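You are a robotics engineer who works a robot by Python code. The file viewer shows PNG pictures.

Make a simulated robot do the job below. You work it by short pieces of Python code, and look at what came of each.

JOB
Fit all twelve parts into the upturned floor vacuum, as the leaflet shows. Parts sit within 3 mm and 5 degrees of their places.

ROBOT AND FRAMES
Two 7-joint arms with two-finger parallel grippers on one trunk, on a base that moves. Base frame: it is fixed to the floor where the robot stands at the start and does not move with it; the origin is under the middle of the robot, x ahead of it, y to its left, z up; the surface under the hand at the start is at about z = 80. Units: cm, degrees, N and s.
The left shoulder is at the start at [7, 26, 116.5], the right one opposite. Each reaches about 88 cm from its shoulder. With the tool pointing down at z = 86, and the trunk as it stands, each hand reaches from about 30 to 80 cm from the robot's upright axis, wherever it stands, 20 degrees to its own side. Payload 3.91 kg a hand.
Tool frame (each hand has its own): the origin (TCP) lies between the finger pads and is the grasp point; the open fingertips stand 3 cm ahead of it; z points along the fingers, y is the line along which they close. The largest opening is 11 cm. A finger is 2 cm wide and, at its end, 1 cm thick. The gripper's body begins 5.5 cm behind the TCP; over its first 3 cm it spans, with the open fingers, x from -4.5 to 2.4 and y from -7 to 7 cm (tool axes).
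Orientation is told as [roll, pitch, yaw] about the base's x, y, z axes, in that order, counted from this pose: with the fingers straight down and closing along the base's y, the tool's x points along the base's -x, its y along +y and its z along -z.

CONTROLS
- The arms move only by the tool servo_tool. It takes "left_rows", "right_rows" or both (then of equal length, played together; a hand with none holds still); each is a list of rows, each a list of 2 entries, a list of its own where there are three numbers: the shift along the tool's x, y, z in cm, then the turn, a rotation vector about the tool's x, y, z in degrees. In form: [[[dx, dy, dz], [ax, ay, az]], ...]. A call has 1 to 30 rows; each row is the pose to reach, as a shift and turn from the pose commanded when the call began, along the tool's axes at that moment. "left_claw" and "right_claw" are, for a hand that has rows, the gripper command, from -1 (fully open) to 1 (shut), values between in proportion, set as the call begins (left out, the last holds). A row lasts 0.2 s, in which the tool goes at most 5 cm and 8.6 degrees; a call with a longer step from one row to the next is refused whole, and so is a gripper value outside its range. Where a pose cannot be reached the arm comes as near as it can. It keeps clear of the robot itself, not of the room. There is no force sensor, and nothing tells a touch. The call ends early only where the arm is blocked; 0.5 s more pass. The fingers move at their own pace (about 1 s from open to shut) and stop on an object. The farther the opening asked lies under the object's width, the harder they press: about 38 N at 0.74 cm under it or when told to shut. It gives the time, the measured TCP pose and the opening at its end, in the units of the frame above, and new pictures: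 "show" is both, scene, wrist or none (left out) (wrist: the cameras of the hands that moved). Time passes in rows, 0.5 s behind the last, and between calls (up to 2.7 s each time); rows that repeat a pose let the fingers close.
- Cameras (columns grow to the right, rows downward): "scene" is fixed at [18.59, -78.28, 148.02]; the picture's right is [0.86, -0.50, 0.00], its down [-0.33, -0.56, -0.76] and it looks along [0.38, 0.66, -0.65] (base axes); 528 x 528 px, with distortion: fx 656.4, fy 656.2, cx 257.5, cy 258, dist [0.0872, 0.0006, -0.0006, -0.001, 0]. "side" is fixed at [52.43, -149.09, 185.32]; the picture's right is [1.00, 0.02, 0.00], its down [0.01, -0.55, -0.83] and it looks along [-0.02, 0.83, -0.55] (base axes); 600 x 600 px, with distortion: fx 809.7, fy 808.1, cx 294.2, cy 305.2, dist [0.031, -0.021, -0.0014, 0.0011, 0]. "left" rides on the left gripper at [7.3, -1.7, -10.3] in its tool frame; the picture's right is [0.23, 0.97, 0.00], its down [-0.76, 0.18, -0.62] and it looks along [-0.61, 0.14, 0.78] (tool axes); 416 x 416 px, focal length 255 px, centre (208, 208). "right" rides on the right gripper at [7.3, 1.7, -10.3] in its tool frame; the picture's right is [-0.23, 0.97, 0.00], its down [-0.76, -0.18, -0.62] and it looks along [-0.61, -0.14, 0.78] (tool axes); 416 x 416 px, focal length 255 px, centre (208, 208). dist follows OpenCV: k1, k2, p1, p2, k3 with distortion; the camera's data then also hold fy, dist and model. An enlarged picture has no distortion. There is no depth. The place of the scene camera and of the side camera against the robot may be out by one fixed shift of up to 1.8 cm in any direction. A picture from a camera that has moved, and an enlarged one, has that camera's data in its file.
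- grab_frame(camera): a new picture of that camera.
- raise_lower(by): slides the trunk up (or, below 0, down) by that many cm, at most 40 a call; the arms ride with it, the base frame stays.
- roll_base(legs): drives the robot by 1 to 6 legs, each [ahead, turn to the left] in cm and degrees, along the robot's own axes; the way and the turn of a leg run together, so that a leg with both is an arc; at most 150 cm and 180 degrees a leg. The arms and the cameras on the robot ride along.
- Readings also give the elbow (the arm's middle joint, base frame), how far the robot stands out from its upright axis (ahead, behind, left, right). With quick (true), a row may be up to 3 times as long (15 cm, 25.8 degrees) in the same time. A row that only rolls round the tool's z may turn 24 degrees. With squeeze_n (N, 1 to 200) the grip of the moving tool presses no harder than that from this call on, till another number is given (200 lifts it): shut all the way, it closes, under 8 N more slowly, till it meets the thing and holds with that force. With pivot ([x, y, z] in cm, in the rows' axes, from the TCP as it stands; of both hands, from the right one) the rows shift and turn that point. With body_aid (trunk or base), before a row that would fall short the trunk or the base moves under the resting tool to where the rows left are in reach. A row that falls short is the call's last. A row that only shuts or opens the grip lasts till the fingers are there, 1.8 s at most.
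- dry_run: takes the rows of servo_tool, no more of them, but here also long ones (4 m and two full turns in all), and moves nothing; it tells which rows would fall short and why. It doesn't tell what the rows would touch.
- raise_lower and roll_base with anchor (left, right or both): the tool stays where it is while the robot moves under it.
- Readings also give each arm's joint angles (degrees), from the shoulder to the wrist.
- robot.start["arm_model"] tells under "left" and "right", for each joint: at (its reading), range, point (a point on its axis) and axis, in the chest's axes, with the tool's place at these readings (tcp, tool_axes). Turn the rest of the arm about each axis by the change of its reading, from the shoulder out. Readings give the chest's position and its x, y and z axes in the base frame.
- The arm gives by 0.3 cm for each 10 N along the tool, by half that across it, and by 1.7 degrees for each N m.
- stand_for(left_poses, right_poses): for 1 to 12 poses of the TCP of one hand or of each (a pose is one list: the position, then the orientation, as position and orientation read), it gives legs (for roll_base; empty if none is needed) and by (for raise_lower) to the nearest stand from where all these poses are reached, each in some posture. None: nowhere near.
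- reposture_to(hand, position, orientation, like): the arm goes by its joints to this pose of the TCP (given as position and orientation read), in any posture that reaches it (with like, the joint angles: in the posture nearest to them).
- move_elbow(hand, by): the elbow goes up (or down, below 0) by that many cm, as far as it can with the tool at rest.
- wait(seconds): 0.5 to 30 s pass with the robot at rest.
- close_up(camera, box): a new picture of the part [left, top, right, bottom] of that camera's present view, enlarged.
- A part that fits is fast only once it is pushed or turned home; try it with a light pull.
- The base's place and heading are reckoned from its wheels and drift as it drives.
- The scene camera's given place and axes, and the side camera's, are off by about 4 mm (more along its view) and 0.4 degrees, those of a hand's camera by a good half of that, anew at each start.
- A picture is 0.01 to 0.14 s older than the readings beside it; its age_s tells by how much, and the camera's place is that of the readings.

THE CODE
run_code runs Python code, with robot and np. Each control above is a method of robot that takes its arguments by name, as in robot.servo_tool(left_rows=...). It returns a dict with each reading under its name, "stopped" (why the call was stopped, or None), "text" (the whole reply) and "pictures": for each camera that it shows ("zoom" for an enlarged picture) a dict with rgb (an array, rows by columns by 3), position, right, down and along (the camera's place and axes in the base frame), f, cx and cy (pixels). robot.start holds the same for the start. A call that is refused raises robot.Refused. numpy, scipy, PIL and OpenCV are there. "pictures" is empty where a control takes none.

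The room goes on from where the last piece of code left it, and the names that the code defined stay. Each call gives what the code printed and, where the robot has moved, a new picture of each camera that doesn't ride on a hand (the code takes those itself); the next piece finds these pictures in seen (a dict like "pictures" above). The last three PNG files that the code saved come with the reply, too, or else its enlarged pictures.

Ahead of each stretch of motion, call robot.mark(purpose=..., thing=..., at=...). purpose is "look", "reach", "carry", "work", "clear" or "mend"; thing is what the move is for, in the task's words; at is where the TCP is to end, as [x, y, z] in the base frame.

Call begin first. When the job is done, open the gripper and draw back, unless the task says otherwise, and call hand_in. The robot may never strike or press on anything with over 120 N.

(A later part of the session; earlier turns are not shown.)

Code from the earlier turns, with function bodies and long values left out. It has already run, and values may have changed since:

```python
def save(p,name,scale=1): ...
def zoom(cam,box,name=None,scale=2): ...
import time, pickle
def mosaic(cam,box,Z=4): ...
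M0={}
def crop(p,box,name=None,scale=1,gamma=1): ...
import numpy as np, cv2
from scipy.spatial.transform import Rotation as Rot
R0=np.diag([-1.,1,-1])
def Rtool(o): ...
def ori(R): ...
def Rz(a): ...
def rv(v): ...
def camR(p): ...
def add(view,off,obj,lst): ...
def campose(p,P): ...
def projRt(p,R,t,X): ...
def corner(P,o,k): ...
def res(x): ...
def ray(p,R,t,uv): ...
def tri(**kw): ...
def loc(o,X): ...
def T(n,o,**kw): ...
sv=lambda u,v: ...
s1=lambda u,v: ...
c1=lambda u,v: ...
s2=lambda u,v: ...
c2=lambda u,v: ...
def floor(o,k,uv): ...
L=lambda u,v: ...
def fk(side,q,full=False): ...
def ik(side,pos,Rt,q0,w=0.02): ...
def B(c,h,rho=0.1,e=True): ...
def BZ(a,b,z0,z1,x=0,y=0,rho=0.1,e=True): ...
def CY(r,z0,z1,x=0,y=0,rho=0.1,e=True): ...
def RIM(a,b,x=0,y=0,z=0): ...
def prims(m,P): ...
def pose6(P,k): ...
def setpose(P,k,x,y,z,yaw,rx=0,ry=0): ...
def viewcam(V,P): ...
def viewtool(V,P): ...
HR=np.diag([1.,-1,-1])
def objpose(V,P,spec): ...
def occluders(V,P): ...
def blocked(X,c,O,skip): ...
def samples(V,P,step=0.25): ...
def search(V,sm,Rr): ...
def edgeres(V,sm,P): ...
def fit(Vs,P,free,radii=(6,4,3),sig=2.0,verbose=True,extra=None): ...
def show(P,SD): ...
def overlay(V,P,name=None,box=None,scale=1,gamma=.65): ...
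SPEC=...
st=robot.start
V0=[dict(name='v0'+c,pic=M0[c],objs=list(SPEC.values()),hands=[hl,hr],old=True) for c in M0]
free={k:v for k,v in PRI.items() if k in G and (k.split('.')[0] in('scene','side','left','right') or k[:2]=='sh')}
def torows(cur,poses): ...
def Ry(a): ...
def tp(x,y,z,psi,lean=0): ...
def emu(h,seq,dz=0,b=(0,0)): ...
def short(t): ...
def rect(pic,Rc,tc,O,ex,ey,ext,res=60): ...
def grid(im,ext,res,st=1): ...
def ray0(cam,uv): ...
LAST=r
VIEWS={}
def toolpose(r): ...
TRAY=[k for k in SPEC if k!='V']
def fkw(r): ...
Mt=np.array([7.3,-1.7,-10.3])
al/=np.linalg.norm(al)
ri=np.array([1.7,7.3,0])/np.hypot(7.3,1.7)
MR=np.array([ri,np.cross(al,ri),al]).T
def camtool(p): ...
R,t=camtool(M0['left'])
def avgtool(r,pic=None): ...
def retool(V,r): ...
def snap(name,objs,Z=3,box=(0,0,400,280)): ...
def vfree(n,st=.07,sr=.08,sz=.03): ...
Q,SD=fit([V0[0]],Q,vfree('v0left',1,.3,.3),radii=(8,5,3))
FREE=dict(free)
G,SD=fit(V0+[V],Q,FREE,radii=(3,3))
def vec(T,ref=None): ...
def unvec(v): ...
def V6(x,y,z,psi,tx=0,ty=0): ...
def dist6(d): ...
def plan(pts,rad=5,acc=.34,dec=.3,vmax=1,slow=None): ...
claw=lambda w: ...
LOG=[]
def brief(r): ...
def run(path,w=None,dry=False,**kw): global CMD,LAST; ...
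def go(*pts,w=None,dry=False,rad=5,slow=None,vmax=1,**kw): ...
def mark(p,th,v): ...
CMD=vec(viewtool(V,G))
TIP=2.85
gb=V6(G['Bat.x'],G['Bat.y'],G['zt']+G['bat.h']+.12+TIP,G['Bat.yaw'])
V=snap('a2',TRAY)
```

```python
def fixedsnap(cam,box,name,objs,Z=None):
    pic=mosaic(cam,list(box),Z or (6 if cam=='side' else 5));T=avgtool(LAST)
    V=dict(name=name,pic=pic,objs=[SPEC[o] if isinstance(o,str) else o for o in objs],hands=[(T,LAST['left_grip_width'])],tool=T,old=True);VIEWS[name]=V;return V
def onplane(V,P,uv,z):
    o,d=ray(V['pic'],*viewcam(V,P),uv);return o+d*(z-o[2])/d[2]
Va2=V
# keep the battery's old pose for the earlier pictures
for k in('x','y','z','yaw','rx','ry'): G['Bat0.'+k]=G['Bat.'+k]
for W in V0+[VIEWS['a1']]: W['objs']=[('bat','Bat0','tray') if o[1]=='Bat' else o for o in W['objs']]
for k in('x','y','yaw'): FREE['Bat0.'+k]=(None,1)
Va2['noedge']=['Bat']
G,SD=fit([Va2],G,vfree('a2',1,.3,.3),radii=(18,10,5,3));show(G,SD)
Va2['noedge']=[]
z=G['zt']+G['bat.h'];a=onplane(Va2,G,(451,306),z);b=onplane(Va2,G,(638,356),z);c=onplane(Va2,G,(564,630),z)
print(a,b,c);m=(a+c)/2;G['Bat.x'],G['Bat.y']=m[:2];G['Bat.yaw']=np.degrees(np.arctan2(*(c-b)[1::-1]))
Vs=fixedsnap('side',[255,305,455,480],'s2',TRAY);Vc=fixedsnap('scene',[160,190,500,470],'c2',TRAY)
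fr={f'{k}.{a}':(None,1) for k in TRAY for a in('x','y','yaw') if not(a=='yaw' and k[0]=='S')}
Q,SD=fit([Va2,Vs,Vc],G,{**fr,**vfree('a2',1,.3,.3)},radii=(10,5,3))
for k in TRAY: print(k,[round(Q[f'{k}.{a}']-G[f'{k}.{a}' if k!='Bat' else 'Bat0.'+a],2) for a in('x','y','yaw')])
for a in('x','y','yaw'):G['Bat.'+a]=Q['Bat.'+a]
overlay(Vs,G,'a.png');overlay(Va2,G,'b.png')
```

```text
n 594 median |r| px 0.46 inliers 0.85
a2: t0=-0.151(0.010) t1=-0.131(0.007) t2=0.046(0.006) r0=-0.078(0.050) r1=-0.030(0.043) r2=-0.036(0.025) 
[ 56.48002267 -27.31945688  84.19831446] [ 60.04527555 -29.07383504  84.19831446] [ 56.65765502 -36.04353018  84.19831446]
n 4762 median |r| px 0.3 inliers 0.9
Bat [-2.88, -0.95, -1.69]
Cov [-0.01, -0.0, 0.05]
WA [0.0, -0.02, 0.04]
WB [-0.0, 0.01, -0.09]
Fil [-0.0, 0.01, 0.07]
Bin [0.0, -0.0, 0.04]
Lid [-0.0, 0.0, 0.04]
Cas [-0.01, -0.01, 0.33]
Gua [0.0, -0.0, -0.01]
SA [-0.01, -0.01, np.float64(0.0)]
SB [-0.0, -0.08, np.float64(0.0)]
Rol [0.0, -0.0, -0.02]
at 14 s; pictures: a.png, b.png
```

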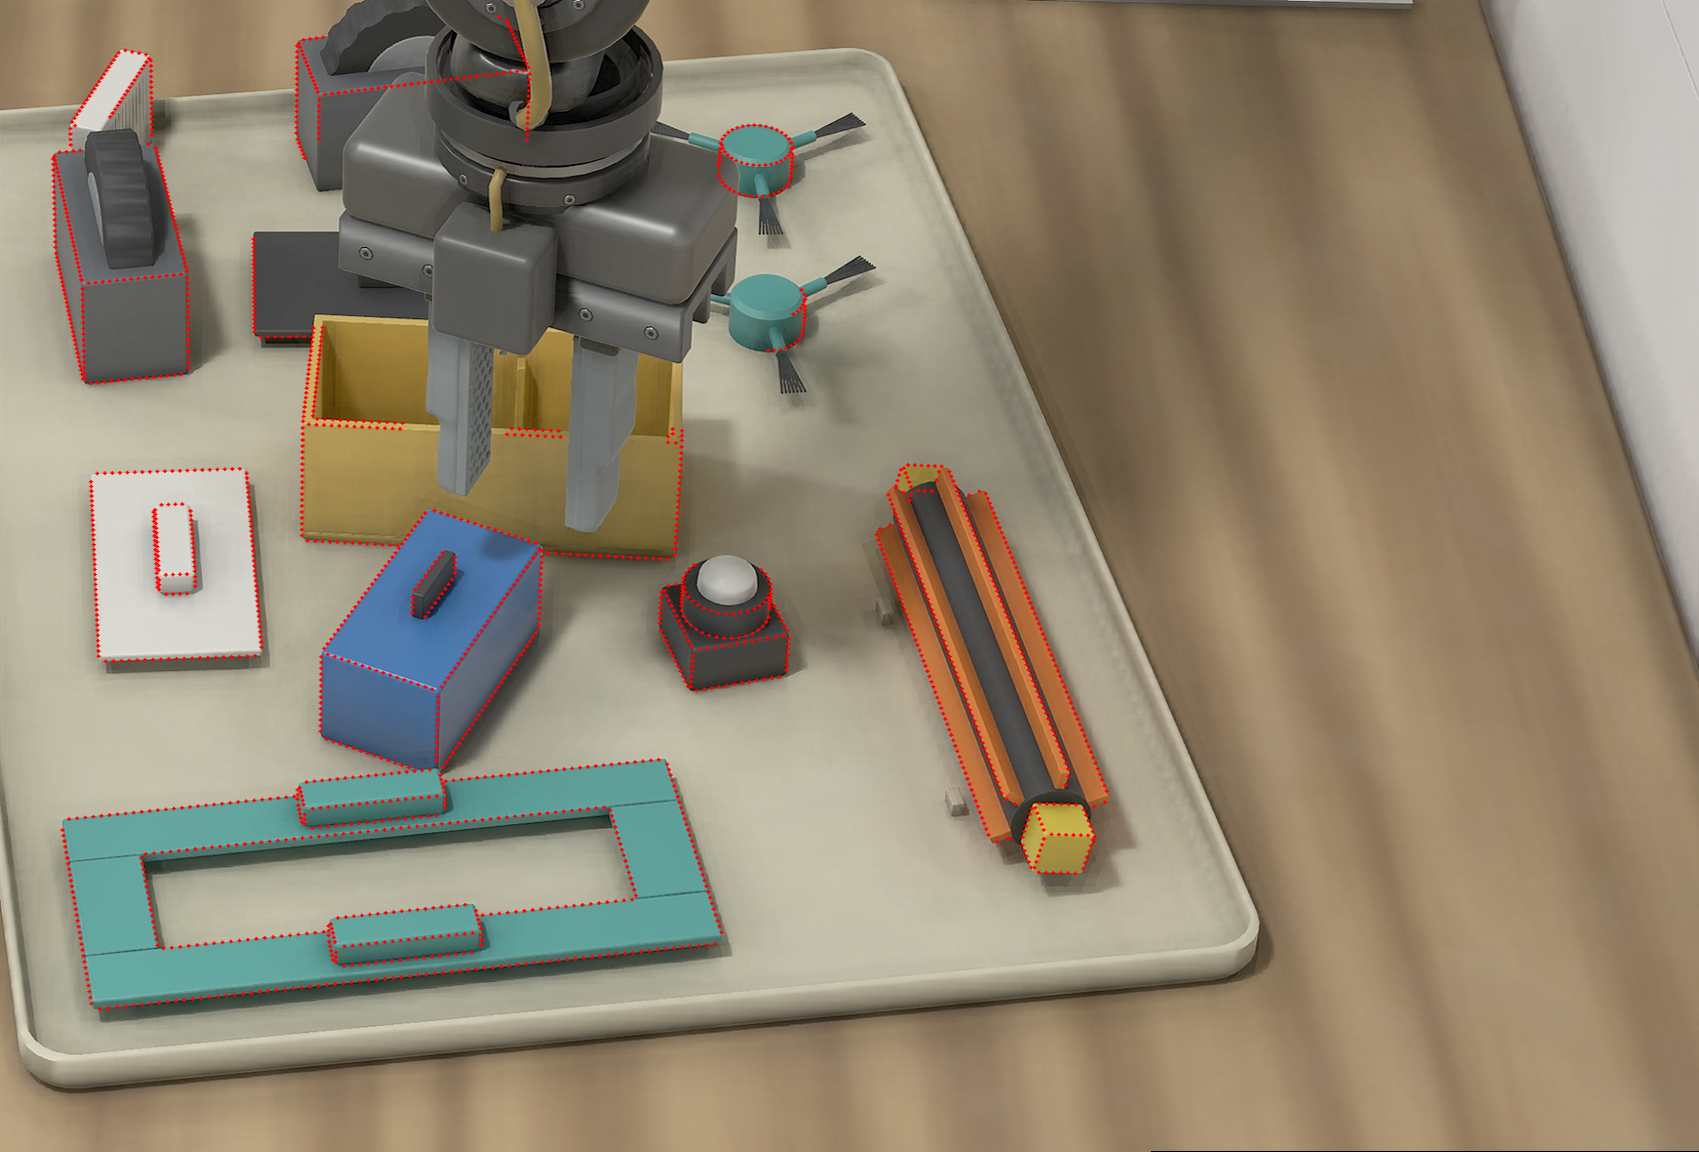

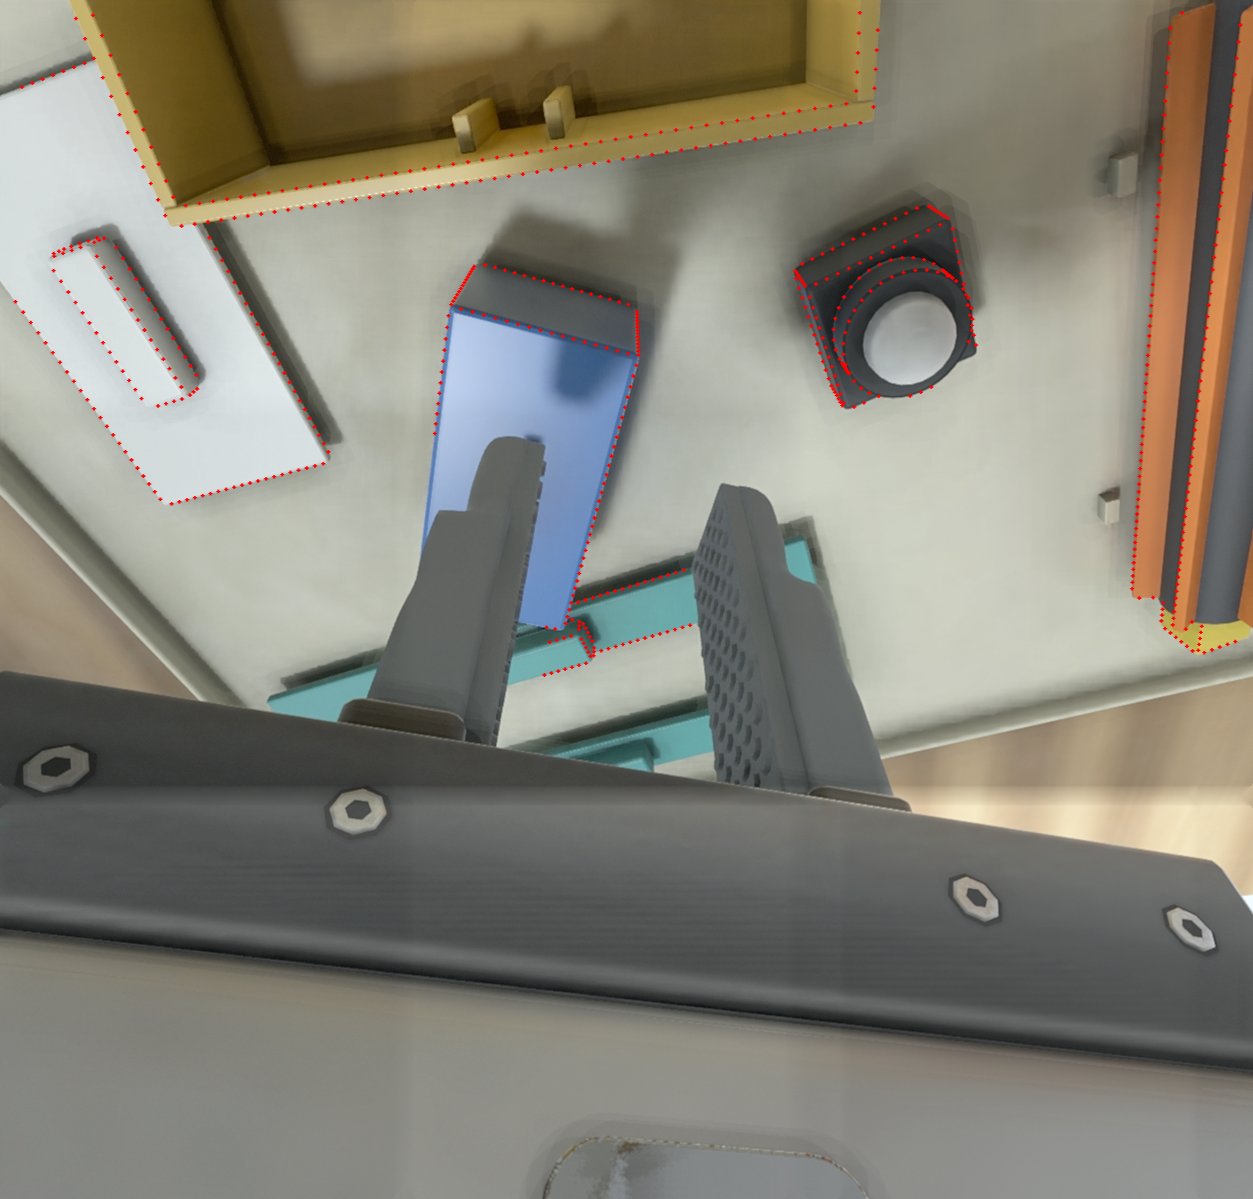

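```python
_prims=prims
def prims(m,P):
    if m.startswith('fing'):
        w=float(m[5:]);L=[]
        for s in(1,-1):
            b=RIM(P['fing.w'],12.);b['R']=np.array([[1.,0,0],[0,0,-1],[0,1,0]]);b['c']=b['R'].T@np.array([0,s*(w/2+P['fing.o']),6-TIP]);L.append(b)
        return L
    return _prims(m,P)
G['fing.w']=1.94;G['fing.o']=.06;setpose(G,'F',0,0,0,0)
def fview(W,name):
    w=W['hands'][0][1];U=dict(name=W['name'],pic=W['pic'],tool=W['tool'],objs=[(f'fing:{w}','F','hand')],hands=[],zmin={});U['zmaxtool']=True;return U
_samples=samples
def samples(V,P,step=0.25):
    out=_samples(V,P,step)
    if V.get('zmaxtool'):
        res=[]
        for s in out:
            w=float(s['spec'][0][5:]);ok=s['S'][:,1]<-.25
            if w<5 and s['i']==1: ok&=False
            if ok.any(): res.append({k:(v[ok] if isinstance(v,np.ndarray) else v) for k,v in s.items()})
        return res
    return out
FV=[fview(VIEWS['a1'],'a1'),fview(Va2,'a2')]
cf={f'left.t{i}':(0,.25) for i in range(3)}
Q,SD=fit(FV,G,{**cf,'fing.w':(1.94,.1),'fing.o':(.05,.1)},radii=(14,8,4,3));show(Q,SD)
save(np.vstack([overlay(FV[0],Q,None,(250,480,1400,960)),overlay(FV[1],Q,None,(400,420,975,660),2)]),'a.png')
```

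```text
n 100 median |r| px 0.3 inliers 0.93
left: t0=0.091(0.005) t1=-0.155(0.016) t2=0.319(0.032) 
fing: w=1.822(0.027) o=-0.012(0.010)
at 14 s; pictures: a.png
```

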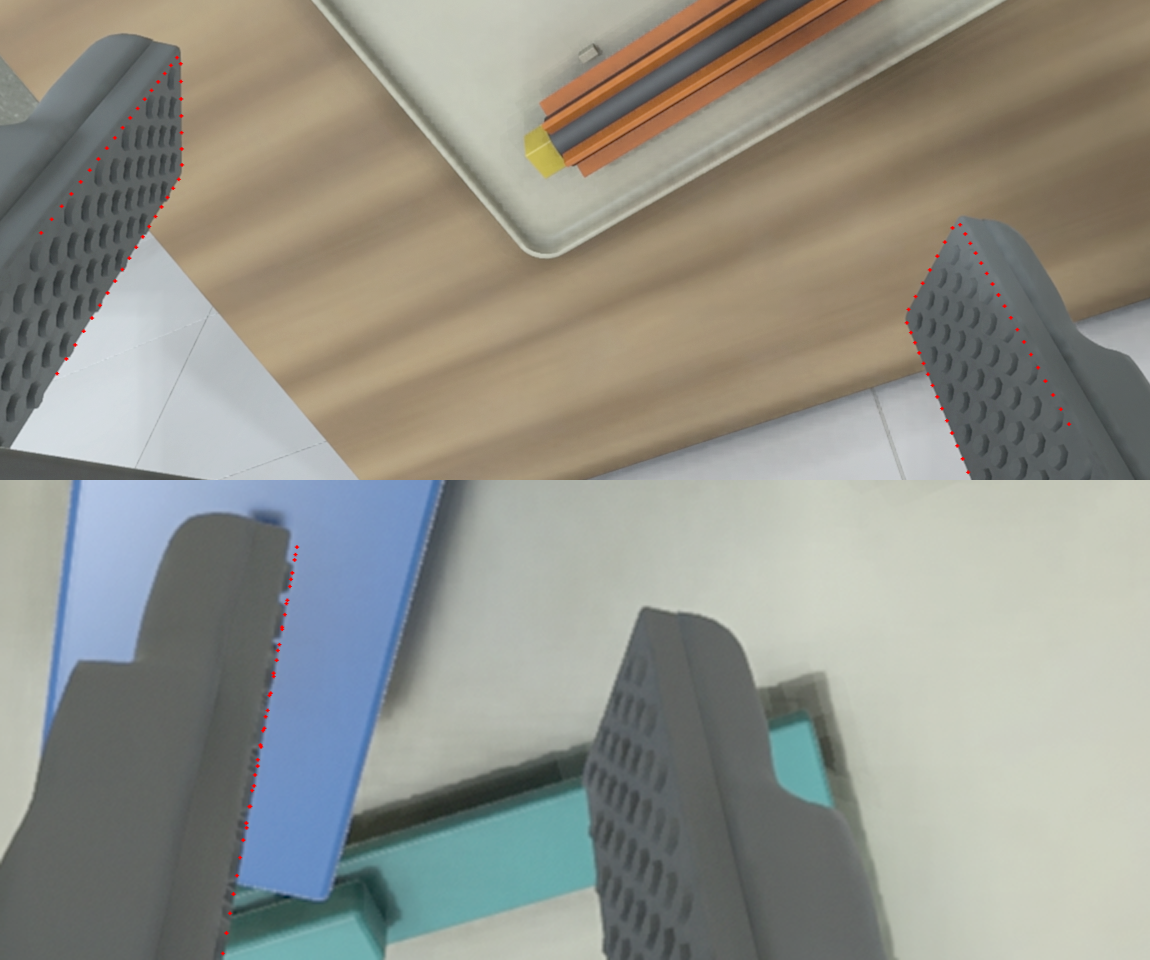

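```python
def samples(V,P,step=0.25):
    out=_samples(V,P,step if not V.get('zmaxtool') else .1)
    if V.get('zmaxtool'):
        res=[]
        for s in out:
            w=float(s['spec'][0][5:]);ok=s['S'][:,1]<-.25
            if w<6 and s['i']==0: ok&=False
            if ok.any(): res.append({k:(v[ok] if isinstance(v,np.ndarray) else v) for k,v in s.items()})
        return res
    return out
Q,SD=fit(FV,G,{**cf,'fing.w':(1.94,.1),'fing.o':(.05,.1)},radii=(14,8,4,3));show(Q,SD)
save(np.vstack([overlay(FV[0],Q,None,(250,480,1400,960)),overlay(FV[1],Q,None,(400,420,975,660),2)]),'a.png')
# fingertip height as the side camera sees it
R,t=viewtool(Va2,G);ims=[]
for W in(Vs,Vc):
    Rc,tc=viewcam(W,G);ext=(-4,4,-1,4.5);D=Rz(G['od.yaw']);Ro=D@R;to=D@t+[G['od.x'],G['od.y'],0]
    ims.append(grid(rect(W['pic'],Rc,tc,to-Ro[:,0]*1.0,Ro[:,1],Ro[:,2],ext,90),ext,90))
save(np.hstack(ims),'b.png')
```

```text
n 247 median |r| px 0.29 inliers 0.88
left: t0=0.102(0.003) t1=-0.135(0.009) t2=-0.005(0.026) 
fing: w=1.794(0.012) o=0.103(0.008)
at 14 s; pictures: a.png, b.png
```

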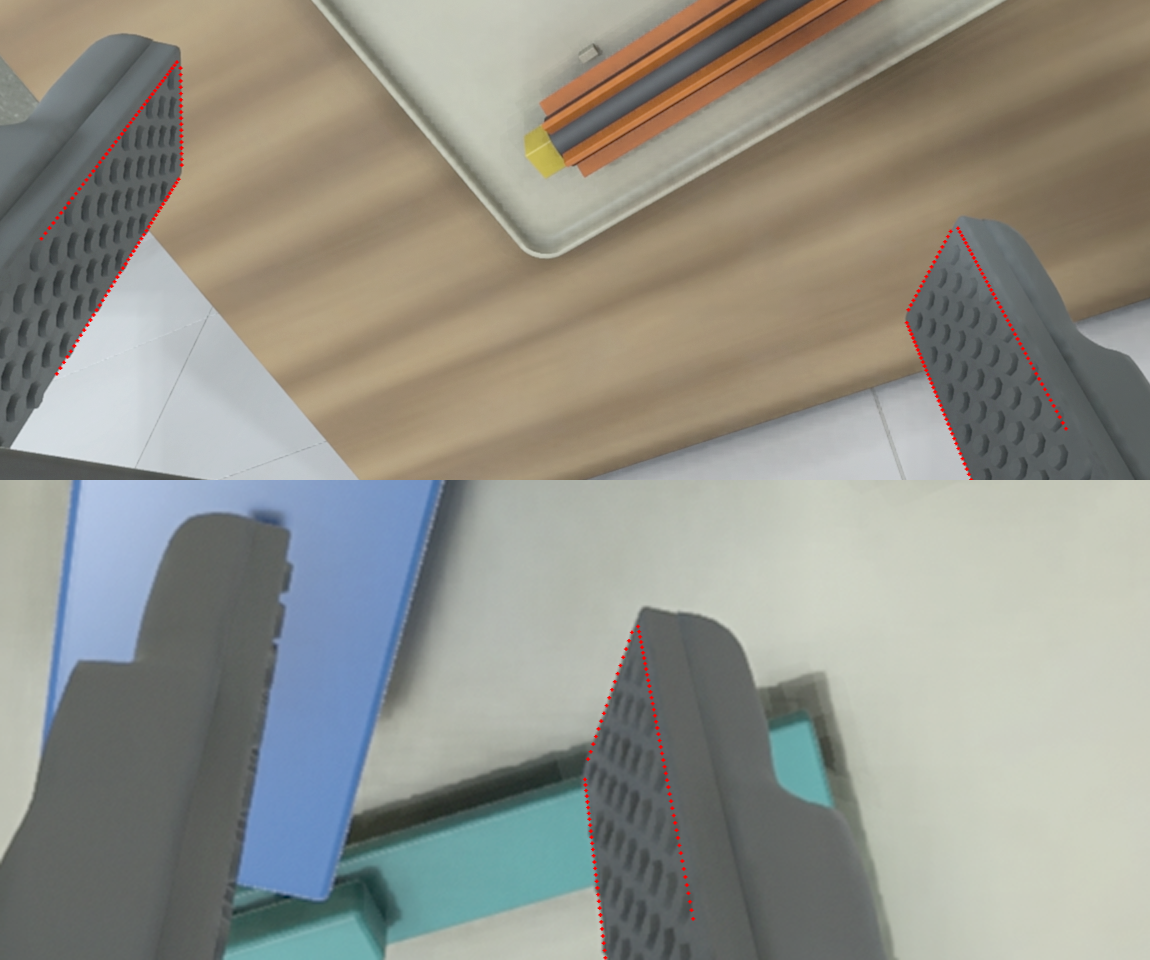

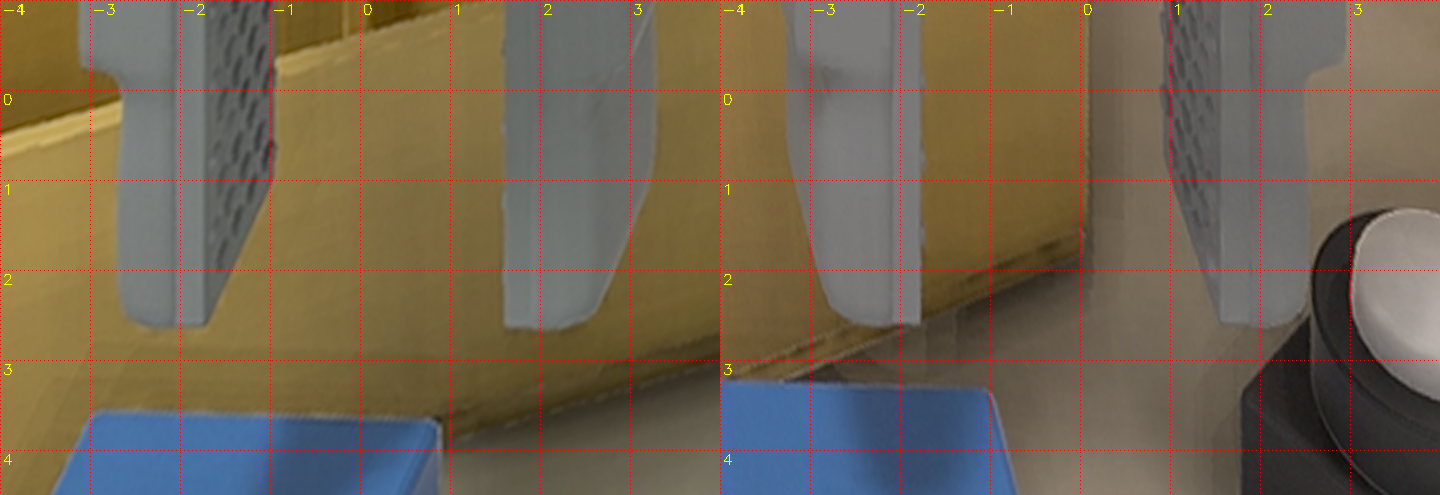

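```python
FREE.update(vfree('a2'));FREE['left.t0']=(.10,.02);FREE['left.t1']=(-.08,.08)
ALL=V0+[VIEWS['a1'],Va2,Vs,Vc];Vs['noedge']=['WB','SA','SB'];Vc['noedge']=['SA','SB']
t0=time.time();G,SD=fit(ALL,G,FREE,radii=(3,3));show(G,{k:v for k,v in SD.items() if k.split('.')[0] in('left','zt','V','Bat','od','a1','a2','v0left','bat')});print(time.time()-t0)
R,t=viewtool(Va2,G);ims=[]
for W in(Vs,Vc):
    Rc,tc=viewcam(W,G);ext=(-4,4,-1,4.5);D=Rz(G['od.yaw']);Ro=D@R;to=D@t+[G['od.x'],G['od.y'],0]
    ims.append(grid(rect(W['pic'],Rc,tc,to-Ro[:,0]*1.0,Ro[:,1],Ro[:,2],ext,90),ext,90))
save(np.hstack(ims),'b.png');print(vec(viewtool(Va2,G)).round(2),CMD.round(2))
```

```text
n 14513 median |r| px 0.24 inliers 0.91
left: t0=0.096(0.019) r0=-0.103(0.062) t1=-0.047(0.068) r1=0.049(0.086) t2=0.098(0.110) r2=-0.076(0.095) 
zt: zt=80.479(0.121) 
bat: a=7.852(0.015) b=4.055(0.009) h=3.562(0.013) ha=2.396(0.036) hb=0.383(0.018) hh=4.577(0.033) 
V: x=55.581(0.146) y=32.837(0.107) yaw=-3.974(0.132) 
Bat: x=56.702(0.059) y=-31.672(0.072) yaw=-116.170(0.159) 
V: z=87.266(0.120) 
od: x=0.021(0.133) y=0.068(0.171) yaw=-0.040(0.097) 
a1: t0=0.037(0.062) t1=-0.014(0.056) t2=0.015(0.024) r0=-0.021(0.064) r1=-0.008(0.065) r2=0.012(0.059) 
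v0left: t0=-0.008(0.067) t1=-0.011(0.067) t2=-0.017(0.025) r0=-0.013(0.063) r1=0.012(0.067) r2=0.021(0.075) 
a2: t0=-0.048(0.061) t1=0.011(0.056) t2=0.004(0.026) r0=-0.014(0.064) r1=-0.034(0.059) r2=-0.009(0.059) 
10.520110845565796
[ 5.9550e+01 -3.0660e+01  9.0280e+01 -1.1446e+02  1.7000e-01 -1.0000e-01] [  59.41  -30.74   90.17 -114.47    0.      0.  ]
at 14 s; pictures: b.png
```

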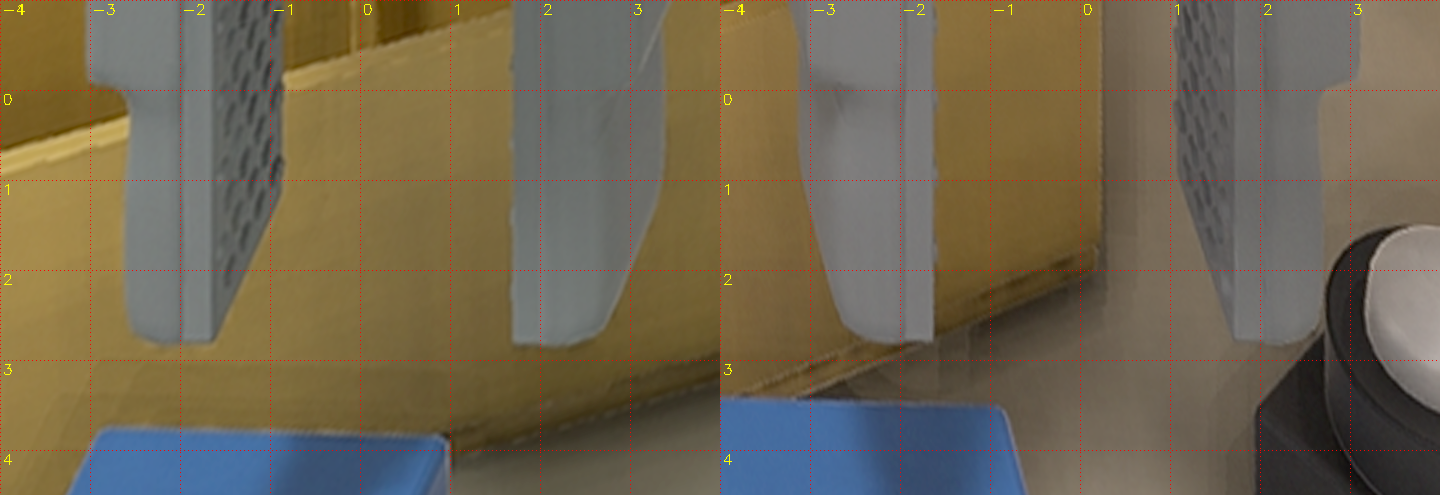

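```python
TIP=2.82
CMD=vec(viewtool(Va2,G))
gb=V6(G['Bat.x'],G['Bat.y'],G['zt']+G['bat.h']+.12+TIP,G['Bat.yaw'])
mark('reach','battery',gb)
go(gb+[0,0,2.2,0,0,0],gb,rad=1.5)
def localfit(V,keys=(),radii=(12,6,3),extra_free={}):
    """camera pose from the things at rest, plus the poses named"""
    global G
    fr=vfree(V['name'],.12,.1,.05)
    for k in keys:
        for a in('x','y','yaw'):
            if not(a=='yaw' and k[0]=='S'): fr[f'{k}.{a}']=(None,.3 if a!='yaw' else 1.5)
    fr.update(extra_free);G,SD=fit([V],G,fr,radii=radii);show(G,SD);return vec(viewtool(V,G))
V=snap('a3',TRAY);now=localfit(V,['Bat']);print('actual-cmd',(now-CMD).round(2));overlay(V,G,'a.png',(200,0,1100,800))
```

```text
t 14.7 pos [56.81, -31.81, 87.0] ori [-0.1, -0.4, -116.2] grip 3.15 q [79.1, 26.0, -122.8, 90.1, -52.1, -9.7, 76.5] elbow [61.58, -13.86, 128.23] chest z 136.44 
   reading-cmd [ 0.12 -0.16  0.02 -0.02 -0.3   0.25] 4 rows
n 546 median |r| px 0.37 inliers 0.88
a3: t0=-0.033(0.008) t1=-0.007(0.004) t2=0.037(0.008) r0=0.063(0.050) r1=-0.058(0.051) r2=0.022(0.027) 
Bat: x=56.697(0.009) y=-31.672(0.010) yaw=-116.102(0.159) 
actual-cmd [ 0.07 -0.13  0.05  0.04 -0.21  0.21]
at 15 s; pictures: scene, side, a.png
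```

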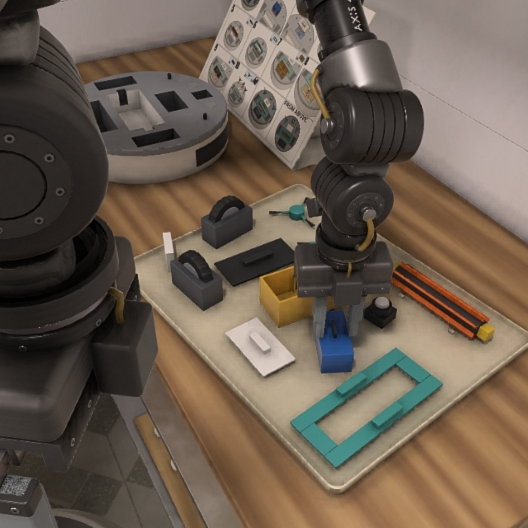

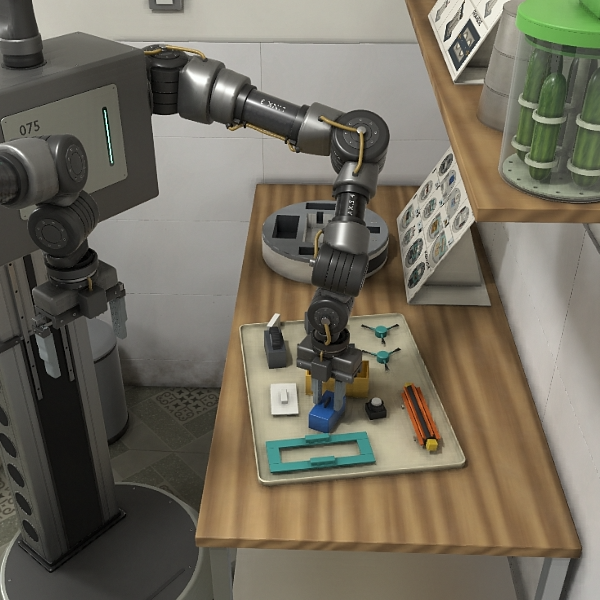

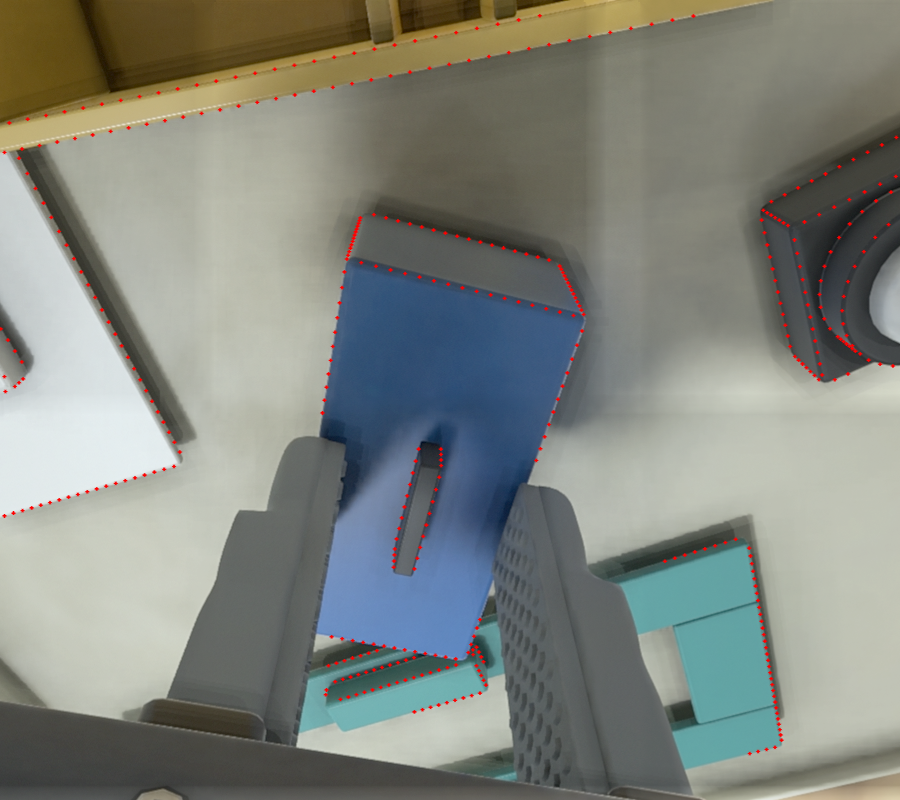

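```python
def grip(w,**kw):
    global LAST
    r=robot.servo_tool(left_rows=[[[0,0,0],[0,0,0]]],left_claw=claw(w),**kw);LAST=r;brief(r);return r
def vacT(x,y,z=0,yaw=0):
    R,t=pose6(G,'V');return R@Rz(yaw),t+R@[x,y,z]
def inhand(k,T,centre=True):
    """pose of a tray part in the hand frame, from where it lay when the fingers closed"""
    R,t=pose6(G,k);t=t+[0,0,G['zt']];Rh=T[0]@HR;Rl=Rh.T@R;tl=Rh.T@(t-T[1]);e=Rot.from_matrix(Rl).as_euler('xyz',degrees=True)
    if centre: setpose(G,k+'H',tl[0],0,tl[2],90*round(e[2]/90),0,e[1])
    else: setpose(G,k+'H',*tl,e[2],e[0],e[1])
    print('in hand',tl.round(2),e.round(2));return (SPEC[k][0],k+'H','hand')
def toolfor(k,T):
    """tool pose that puts held part k at pose T"""
    Rl,tl=pose6(G,k+'H');Rh=T[0]@Rl.T;return vec((Rh@HR,T[1]-Rh@tl))
Z6=lambda z:np.array([0,0,z,0,0,0.])
grip(0)
H=inhand('Bat',viewtool(V,G))
pb=toolfor('Bat',vacT(G['vac.tx'],0,0,-90));print(pb.round(2))
mark('carry','battery',pb+Z6(-4.7))
up=CMD+Z6(10.5);ov=pb.copy();ov[2]=up[2]
go(up,ov,pb+Z6(.6),rad=(6,3))
V=snap('b1',['V',H]);overlay(V,G,'a.png')
```

```text
t 15.5 pos [56.79, -31.85, 87.01] ori [-0.1, -0.4, -116.2] grip 0.34 q [79.1, 26.0, -122.8, 90.0, -52.0, -9.6, 76.5] elbow [61.41, -13.89, 128.33] chest z 136.44 
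in hand [ 0.12  0.12 -6.55] [ 9.0000e-02  2.8000e-01 -1.7998e+02]
[ 6.296e+01  3.224e+01  9.382e+01 -9.397e+01 -2.800e-01  2.000e-02]
t 20.0 pos [62.94, 32.2, 94.13] ori [0.1, -0.6, -94.1] grip 0.34 q [89.5, 105.2, -128.2, 76.0, -52.0, 9.4, 8.8] elbow [43.79, 30.19, 134.4] chest z 136.37 
   reading-cmd [ 0.01 -0.05 -0.25 -0.12 -0.33 -0.07] 20 rows
at 20 s; pictures: scene, side, a.png
```

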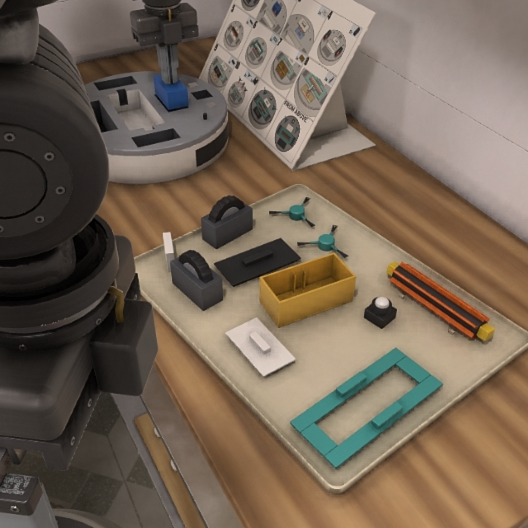

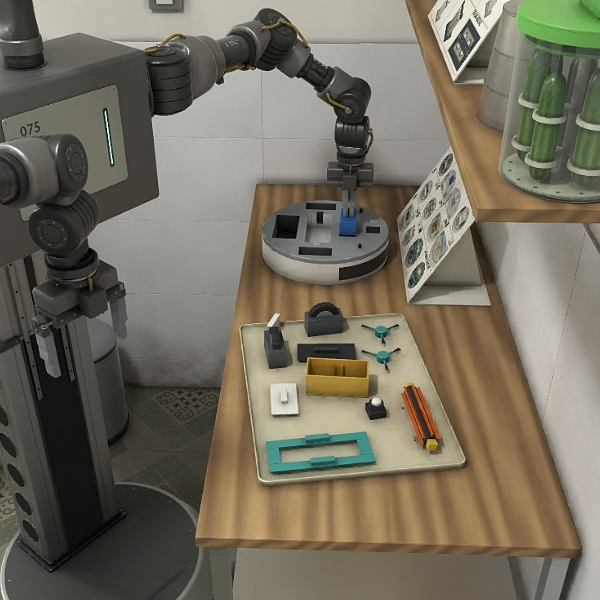

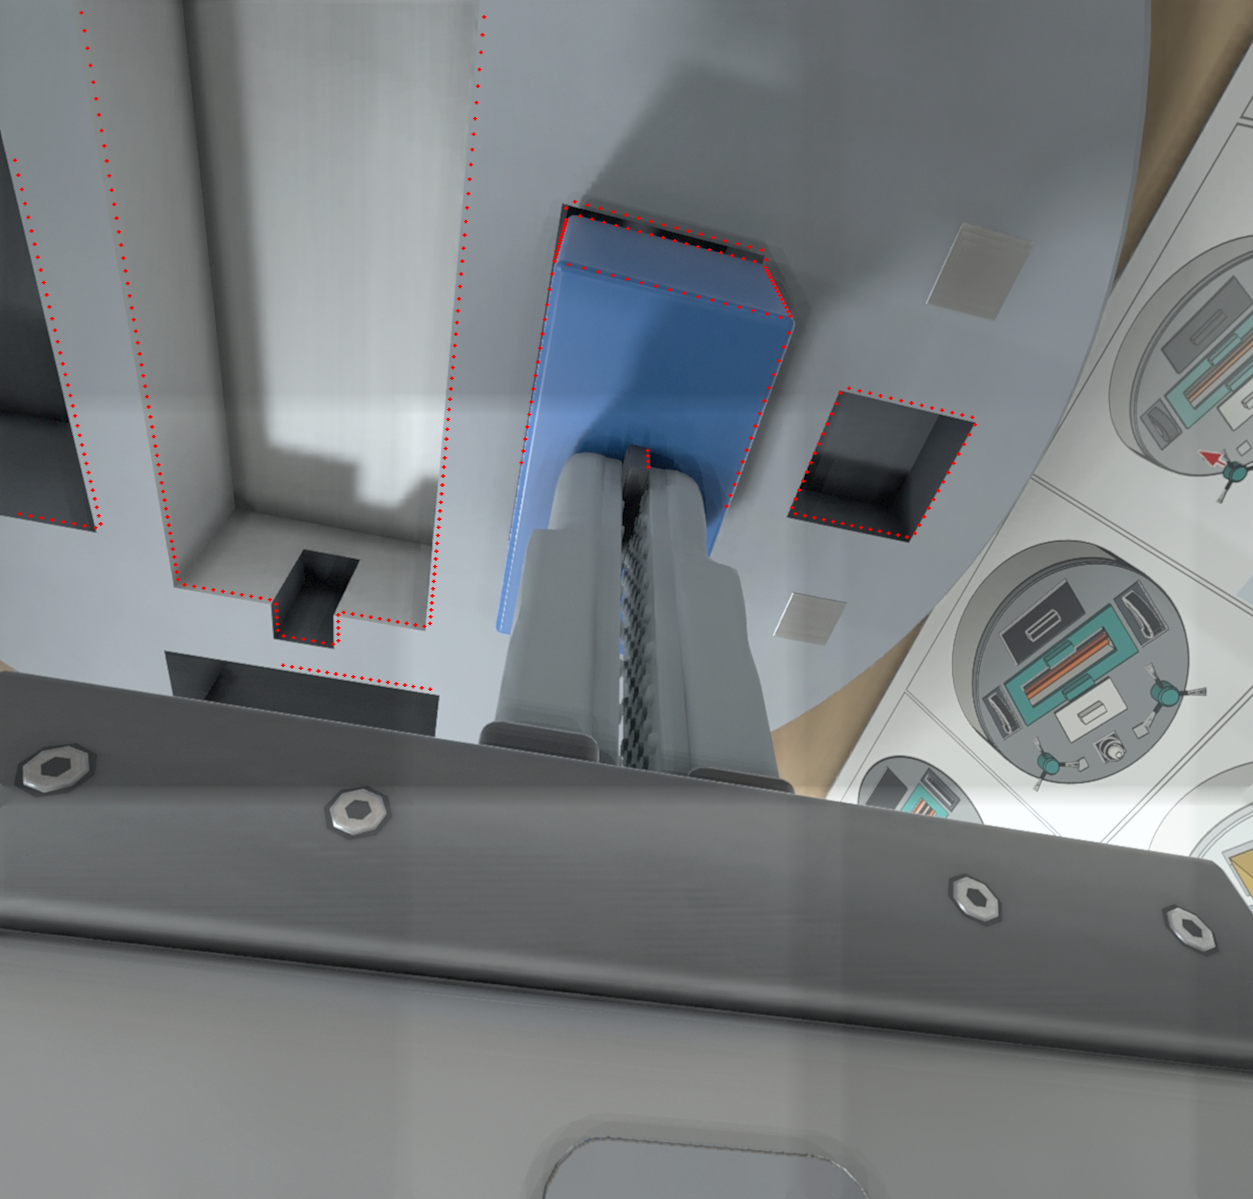

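```python
def objpose(V,P,spec):
    m,k,mode=spec;R,t=pose6(P,k)
    if mode=='hand':
        Rt,tt=viewtool(V.get('toolview',V),P);R,t=Rt@HR@R,tt+Rt@HR@t
    elif mode=='tray': t=t+[0,0,P['zt']]
    elif mode=='vac':
        Rv,tv=pose6(P,V.get('vackey','V'));R,t=Rv@R,tv+Rv@t
    if V.get('old'): D=Rz(P['od.yaw']);R=D@R;t=D@t+[P['od.x'],P['od.y'],0]
    return R,t
def handfree(k,sx=.3,sy=.05,sz=.1,syaw=.4,srx=.3,sry=1.):
    return {k+'H.x':(None,sx),k+'H.y':(None,sy),k+'H.z':(None,sz),k+'H.yaw':(None,syaw),k+'H.rx':(None,srx),k+'H.ry':(None,sry)}
def relto(V,spec,T):
    R,t=objpose({**V,'old':False},G,spec);d=T[0].T@(t-T[1]);Rl=T[0].T@R;Rv=pose6(G,'V')[0]
    e=Rot.from_matrix(Rv.T@R@T[0].T@Rv).as_rotvec(degrees=True);dv=Rv.T@(t-T[1]);print('part - seat, vacuum axes: d',dv.round(3),'rot',e.round(2));return dv,e
def vacviews(V,objs,tag):
    a=fixedsnap('side',[262,180,392,275],'s'+tag,objs);b=fixedsnap('scene',[95,55,235,165],'c'+tag,objs)
    for W in(a,b):W['toolview']=V
    return a,b
Vb=V
Q,SD=fit([Vb],G,{**vfree('b1',.15,.1,.08),**handfree('Bat')},radii=(8,5,3));show(Q,SD)
G=Q;seat=vacT(G['vac.tx'],0,0,-90);relto(Vb,H,seat)
Vs1,Vc1=vacviews(Vb,['V',H],'b1')
F2={**FREE,**vfree('b1'),**vfree('a3'),**handfree('Bat')}
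ALL2=ALL+[VIEWS['a3'],Vb,Vs1,Vc1]
G,SD=fit(ALL2,G,F2,radii=(3,3));show(G,{k:v for k,v in SD.items() if k.split('.')[0] in('left','zt','V','BatH','od','a1','a2','a3','b1','v0left','bat','vac')})
seat=vacT(G['vac.tx'],0,0,-90);relto(Vb,H,seat);print((vec(viewtool(Vb,G))-CMD).round(2))
overlay(Vb,G,'a.png',(400,150,1000,700),2);overlay(Vs1,G,'b.png',None,1.5);overlay(Vc1,G,'c.png',None,1.5)
```

```text
n 379 median |r| px 0.17 inliers 0.99
b1: t0=0.091(0.011) t1=0.053(0.012) t2=-0.112(0.012) r0=0.079(0.069) r1=0.023(0.060) r2=0.020(0.040) 
BatH: x=0.139(0.015) y=-0.015(0.017) z=-6.424(0.038) yaw=-180.033(0.218) rx=-0.045(0.216) ry=0.503(0.324) 
part - seat, vacuum axes: d [0.087 0.033 0.401] rot [-0.03  0.01 -0.14]
n 17014 median |r| px 0.23 inliers 0.92
left: t0=0.092(0.018) r0=-0.051(0.050) t1=-0.025(0.056) r1=0.112(0.054) t2=0.072(0.076) r2=-0.103(0.059) 
zt: zt=80.518(0.077) 
vac: wa=7.981(0.012) wb=3.815(0.010) wy=12.012(0.011) ba=5.987(0.009) bb=12.419(0.020) bx=-8.104(0.008) ra=6.798(0.008) rb=15.246(0.021) ta=4.184(0.012) tb=8.015(0.018) tx=7.399(0.009) ca=3.394(0.011) cx=13.800(0.014) sa=1.696(0.016) sb=17.822(0.033) pr=0.389(0.006) ph=1.031(0.011) px=10.594(0.011) py=9.407(0.012) 
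bat: a=7.855(0.012) b=4.061(0.006) h=3.559(0.011) ha=2.394(0.035) hb=0.387(0.014) hh=4.568(0.030) 
V: x=55.527(0.062) y=32.802(0.072) yaw=-3.922(0.064) z=87.336(0.076) 
od: x=0.027(0.100) y=0.149(0.131) yaw=-0.059(0.078) 
a1: t0=0.059(0.059) t1=-0.025(0.049) t2=0.016(0.022) r0=-0.037(0.061) r1=-0.033(0.063) r2=0.010(0.045) 
v0left: t0=-0.008(0.067) t1=-0.016(0.067) t2=0.005(0.022) r0=0.025(0.058) r1=-0.011(0.065) r2=0.014(0.070) 
a2: t0=-0.054(0.043) t1=0.016(0.040) t2=0.008(0.018) r0=-0.031(0.056) r1=-0.024(0.050) r2=-0.016(0.045) 
b1: t0=0.026(0.062) t1=0.012(0.054) t2=-0.068(0.020) r0=0.040(0.066) r1=0.024(0.060) r2=0.023(0.051) 
a3: t0=-0.031(0.044) t1=-0.003(0.040) t2=0.040(0.019) r0=0.046(0.059) r1=-0.025(0.055) r2=0.016(0.046) 
BatH: x=0.150(0.057) y=-0.034(0.024) z=-6.459(0.074) yaw=-179.888(0.130) rx=-0.089(0.191) ry=0.756(0.248) 
part - seat, vacuum axes: d [0.099 0.025 0.34 ] rot [ 0.18  0.05 -0.04]
[ 0.   -0.01 -0.28 -0.1  -0.3  -0.02]
at 20 s; pictures: a.png, b.png, c.png
```

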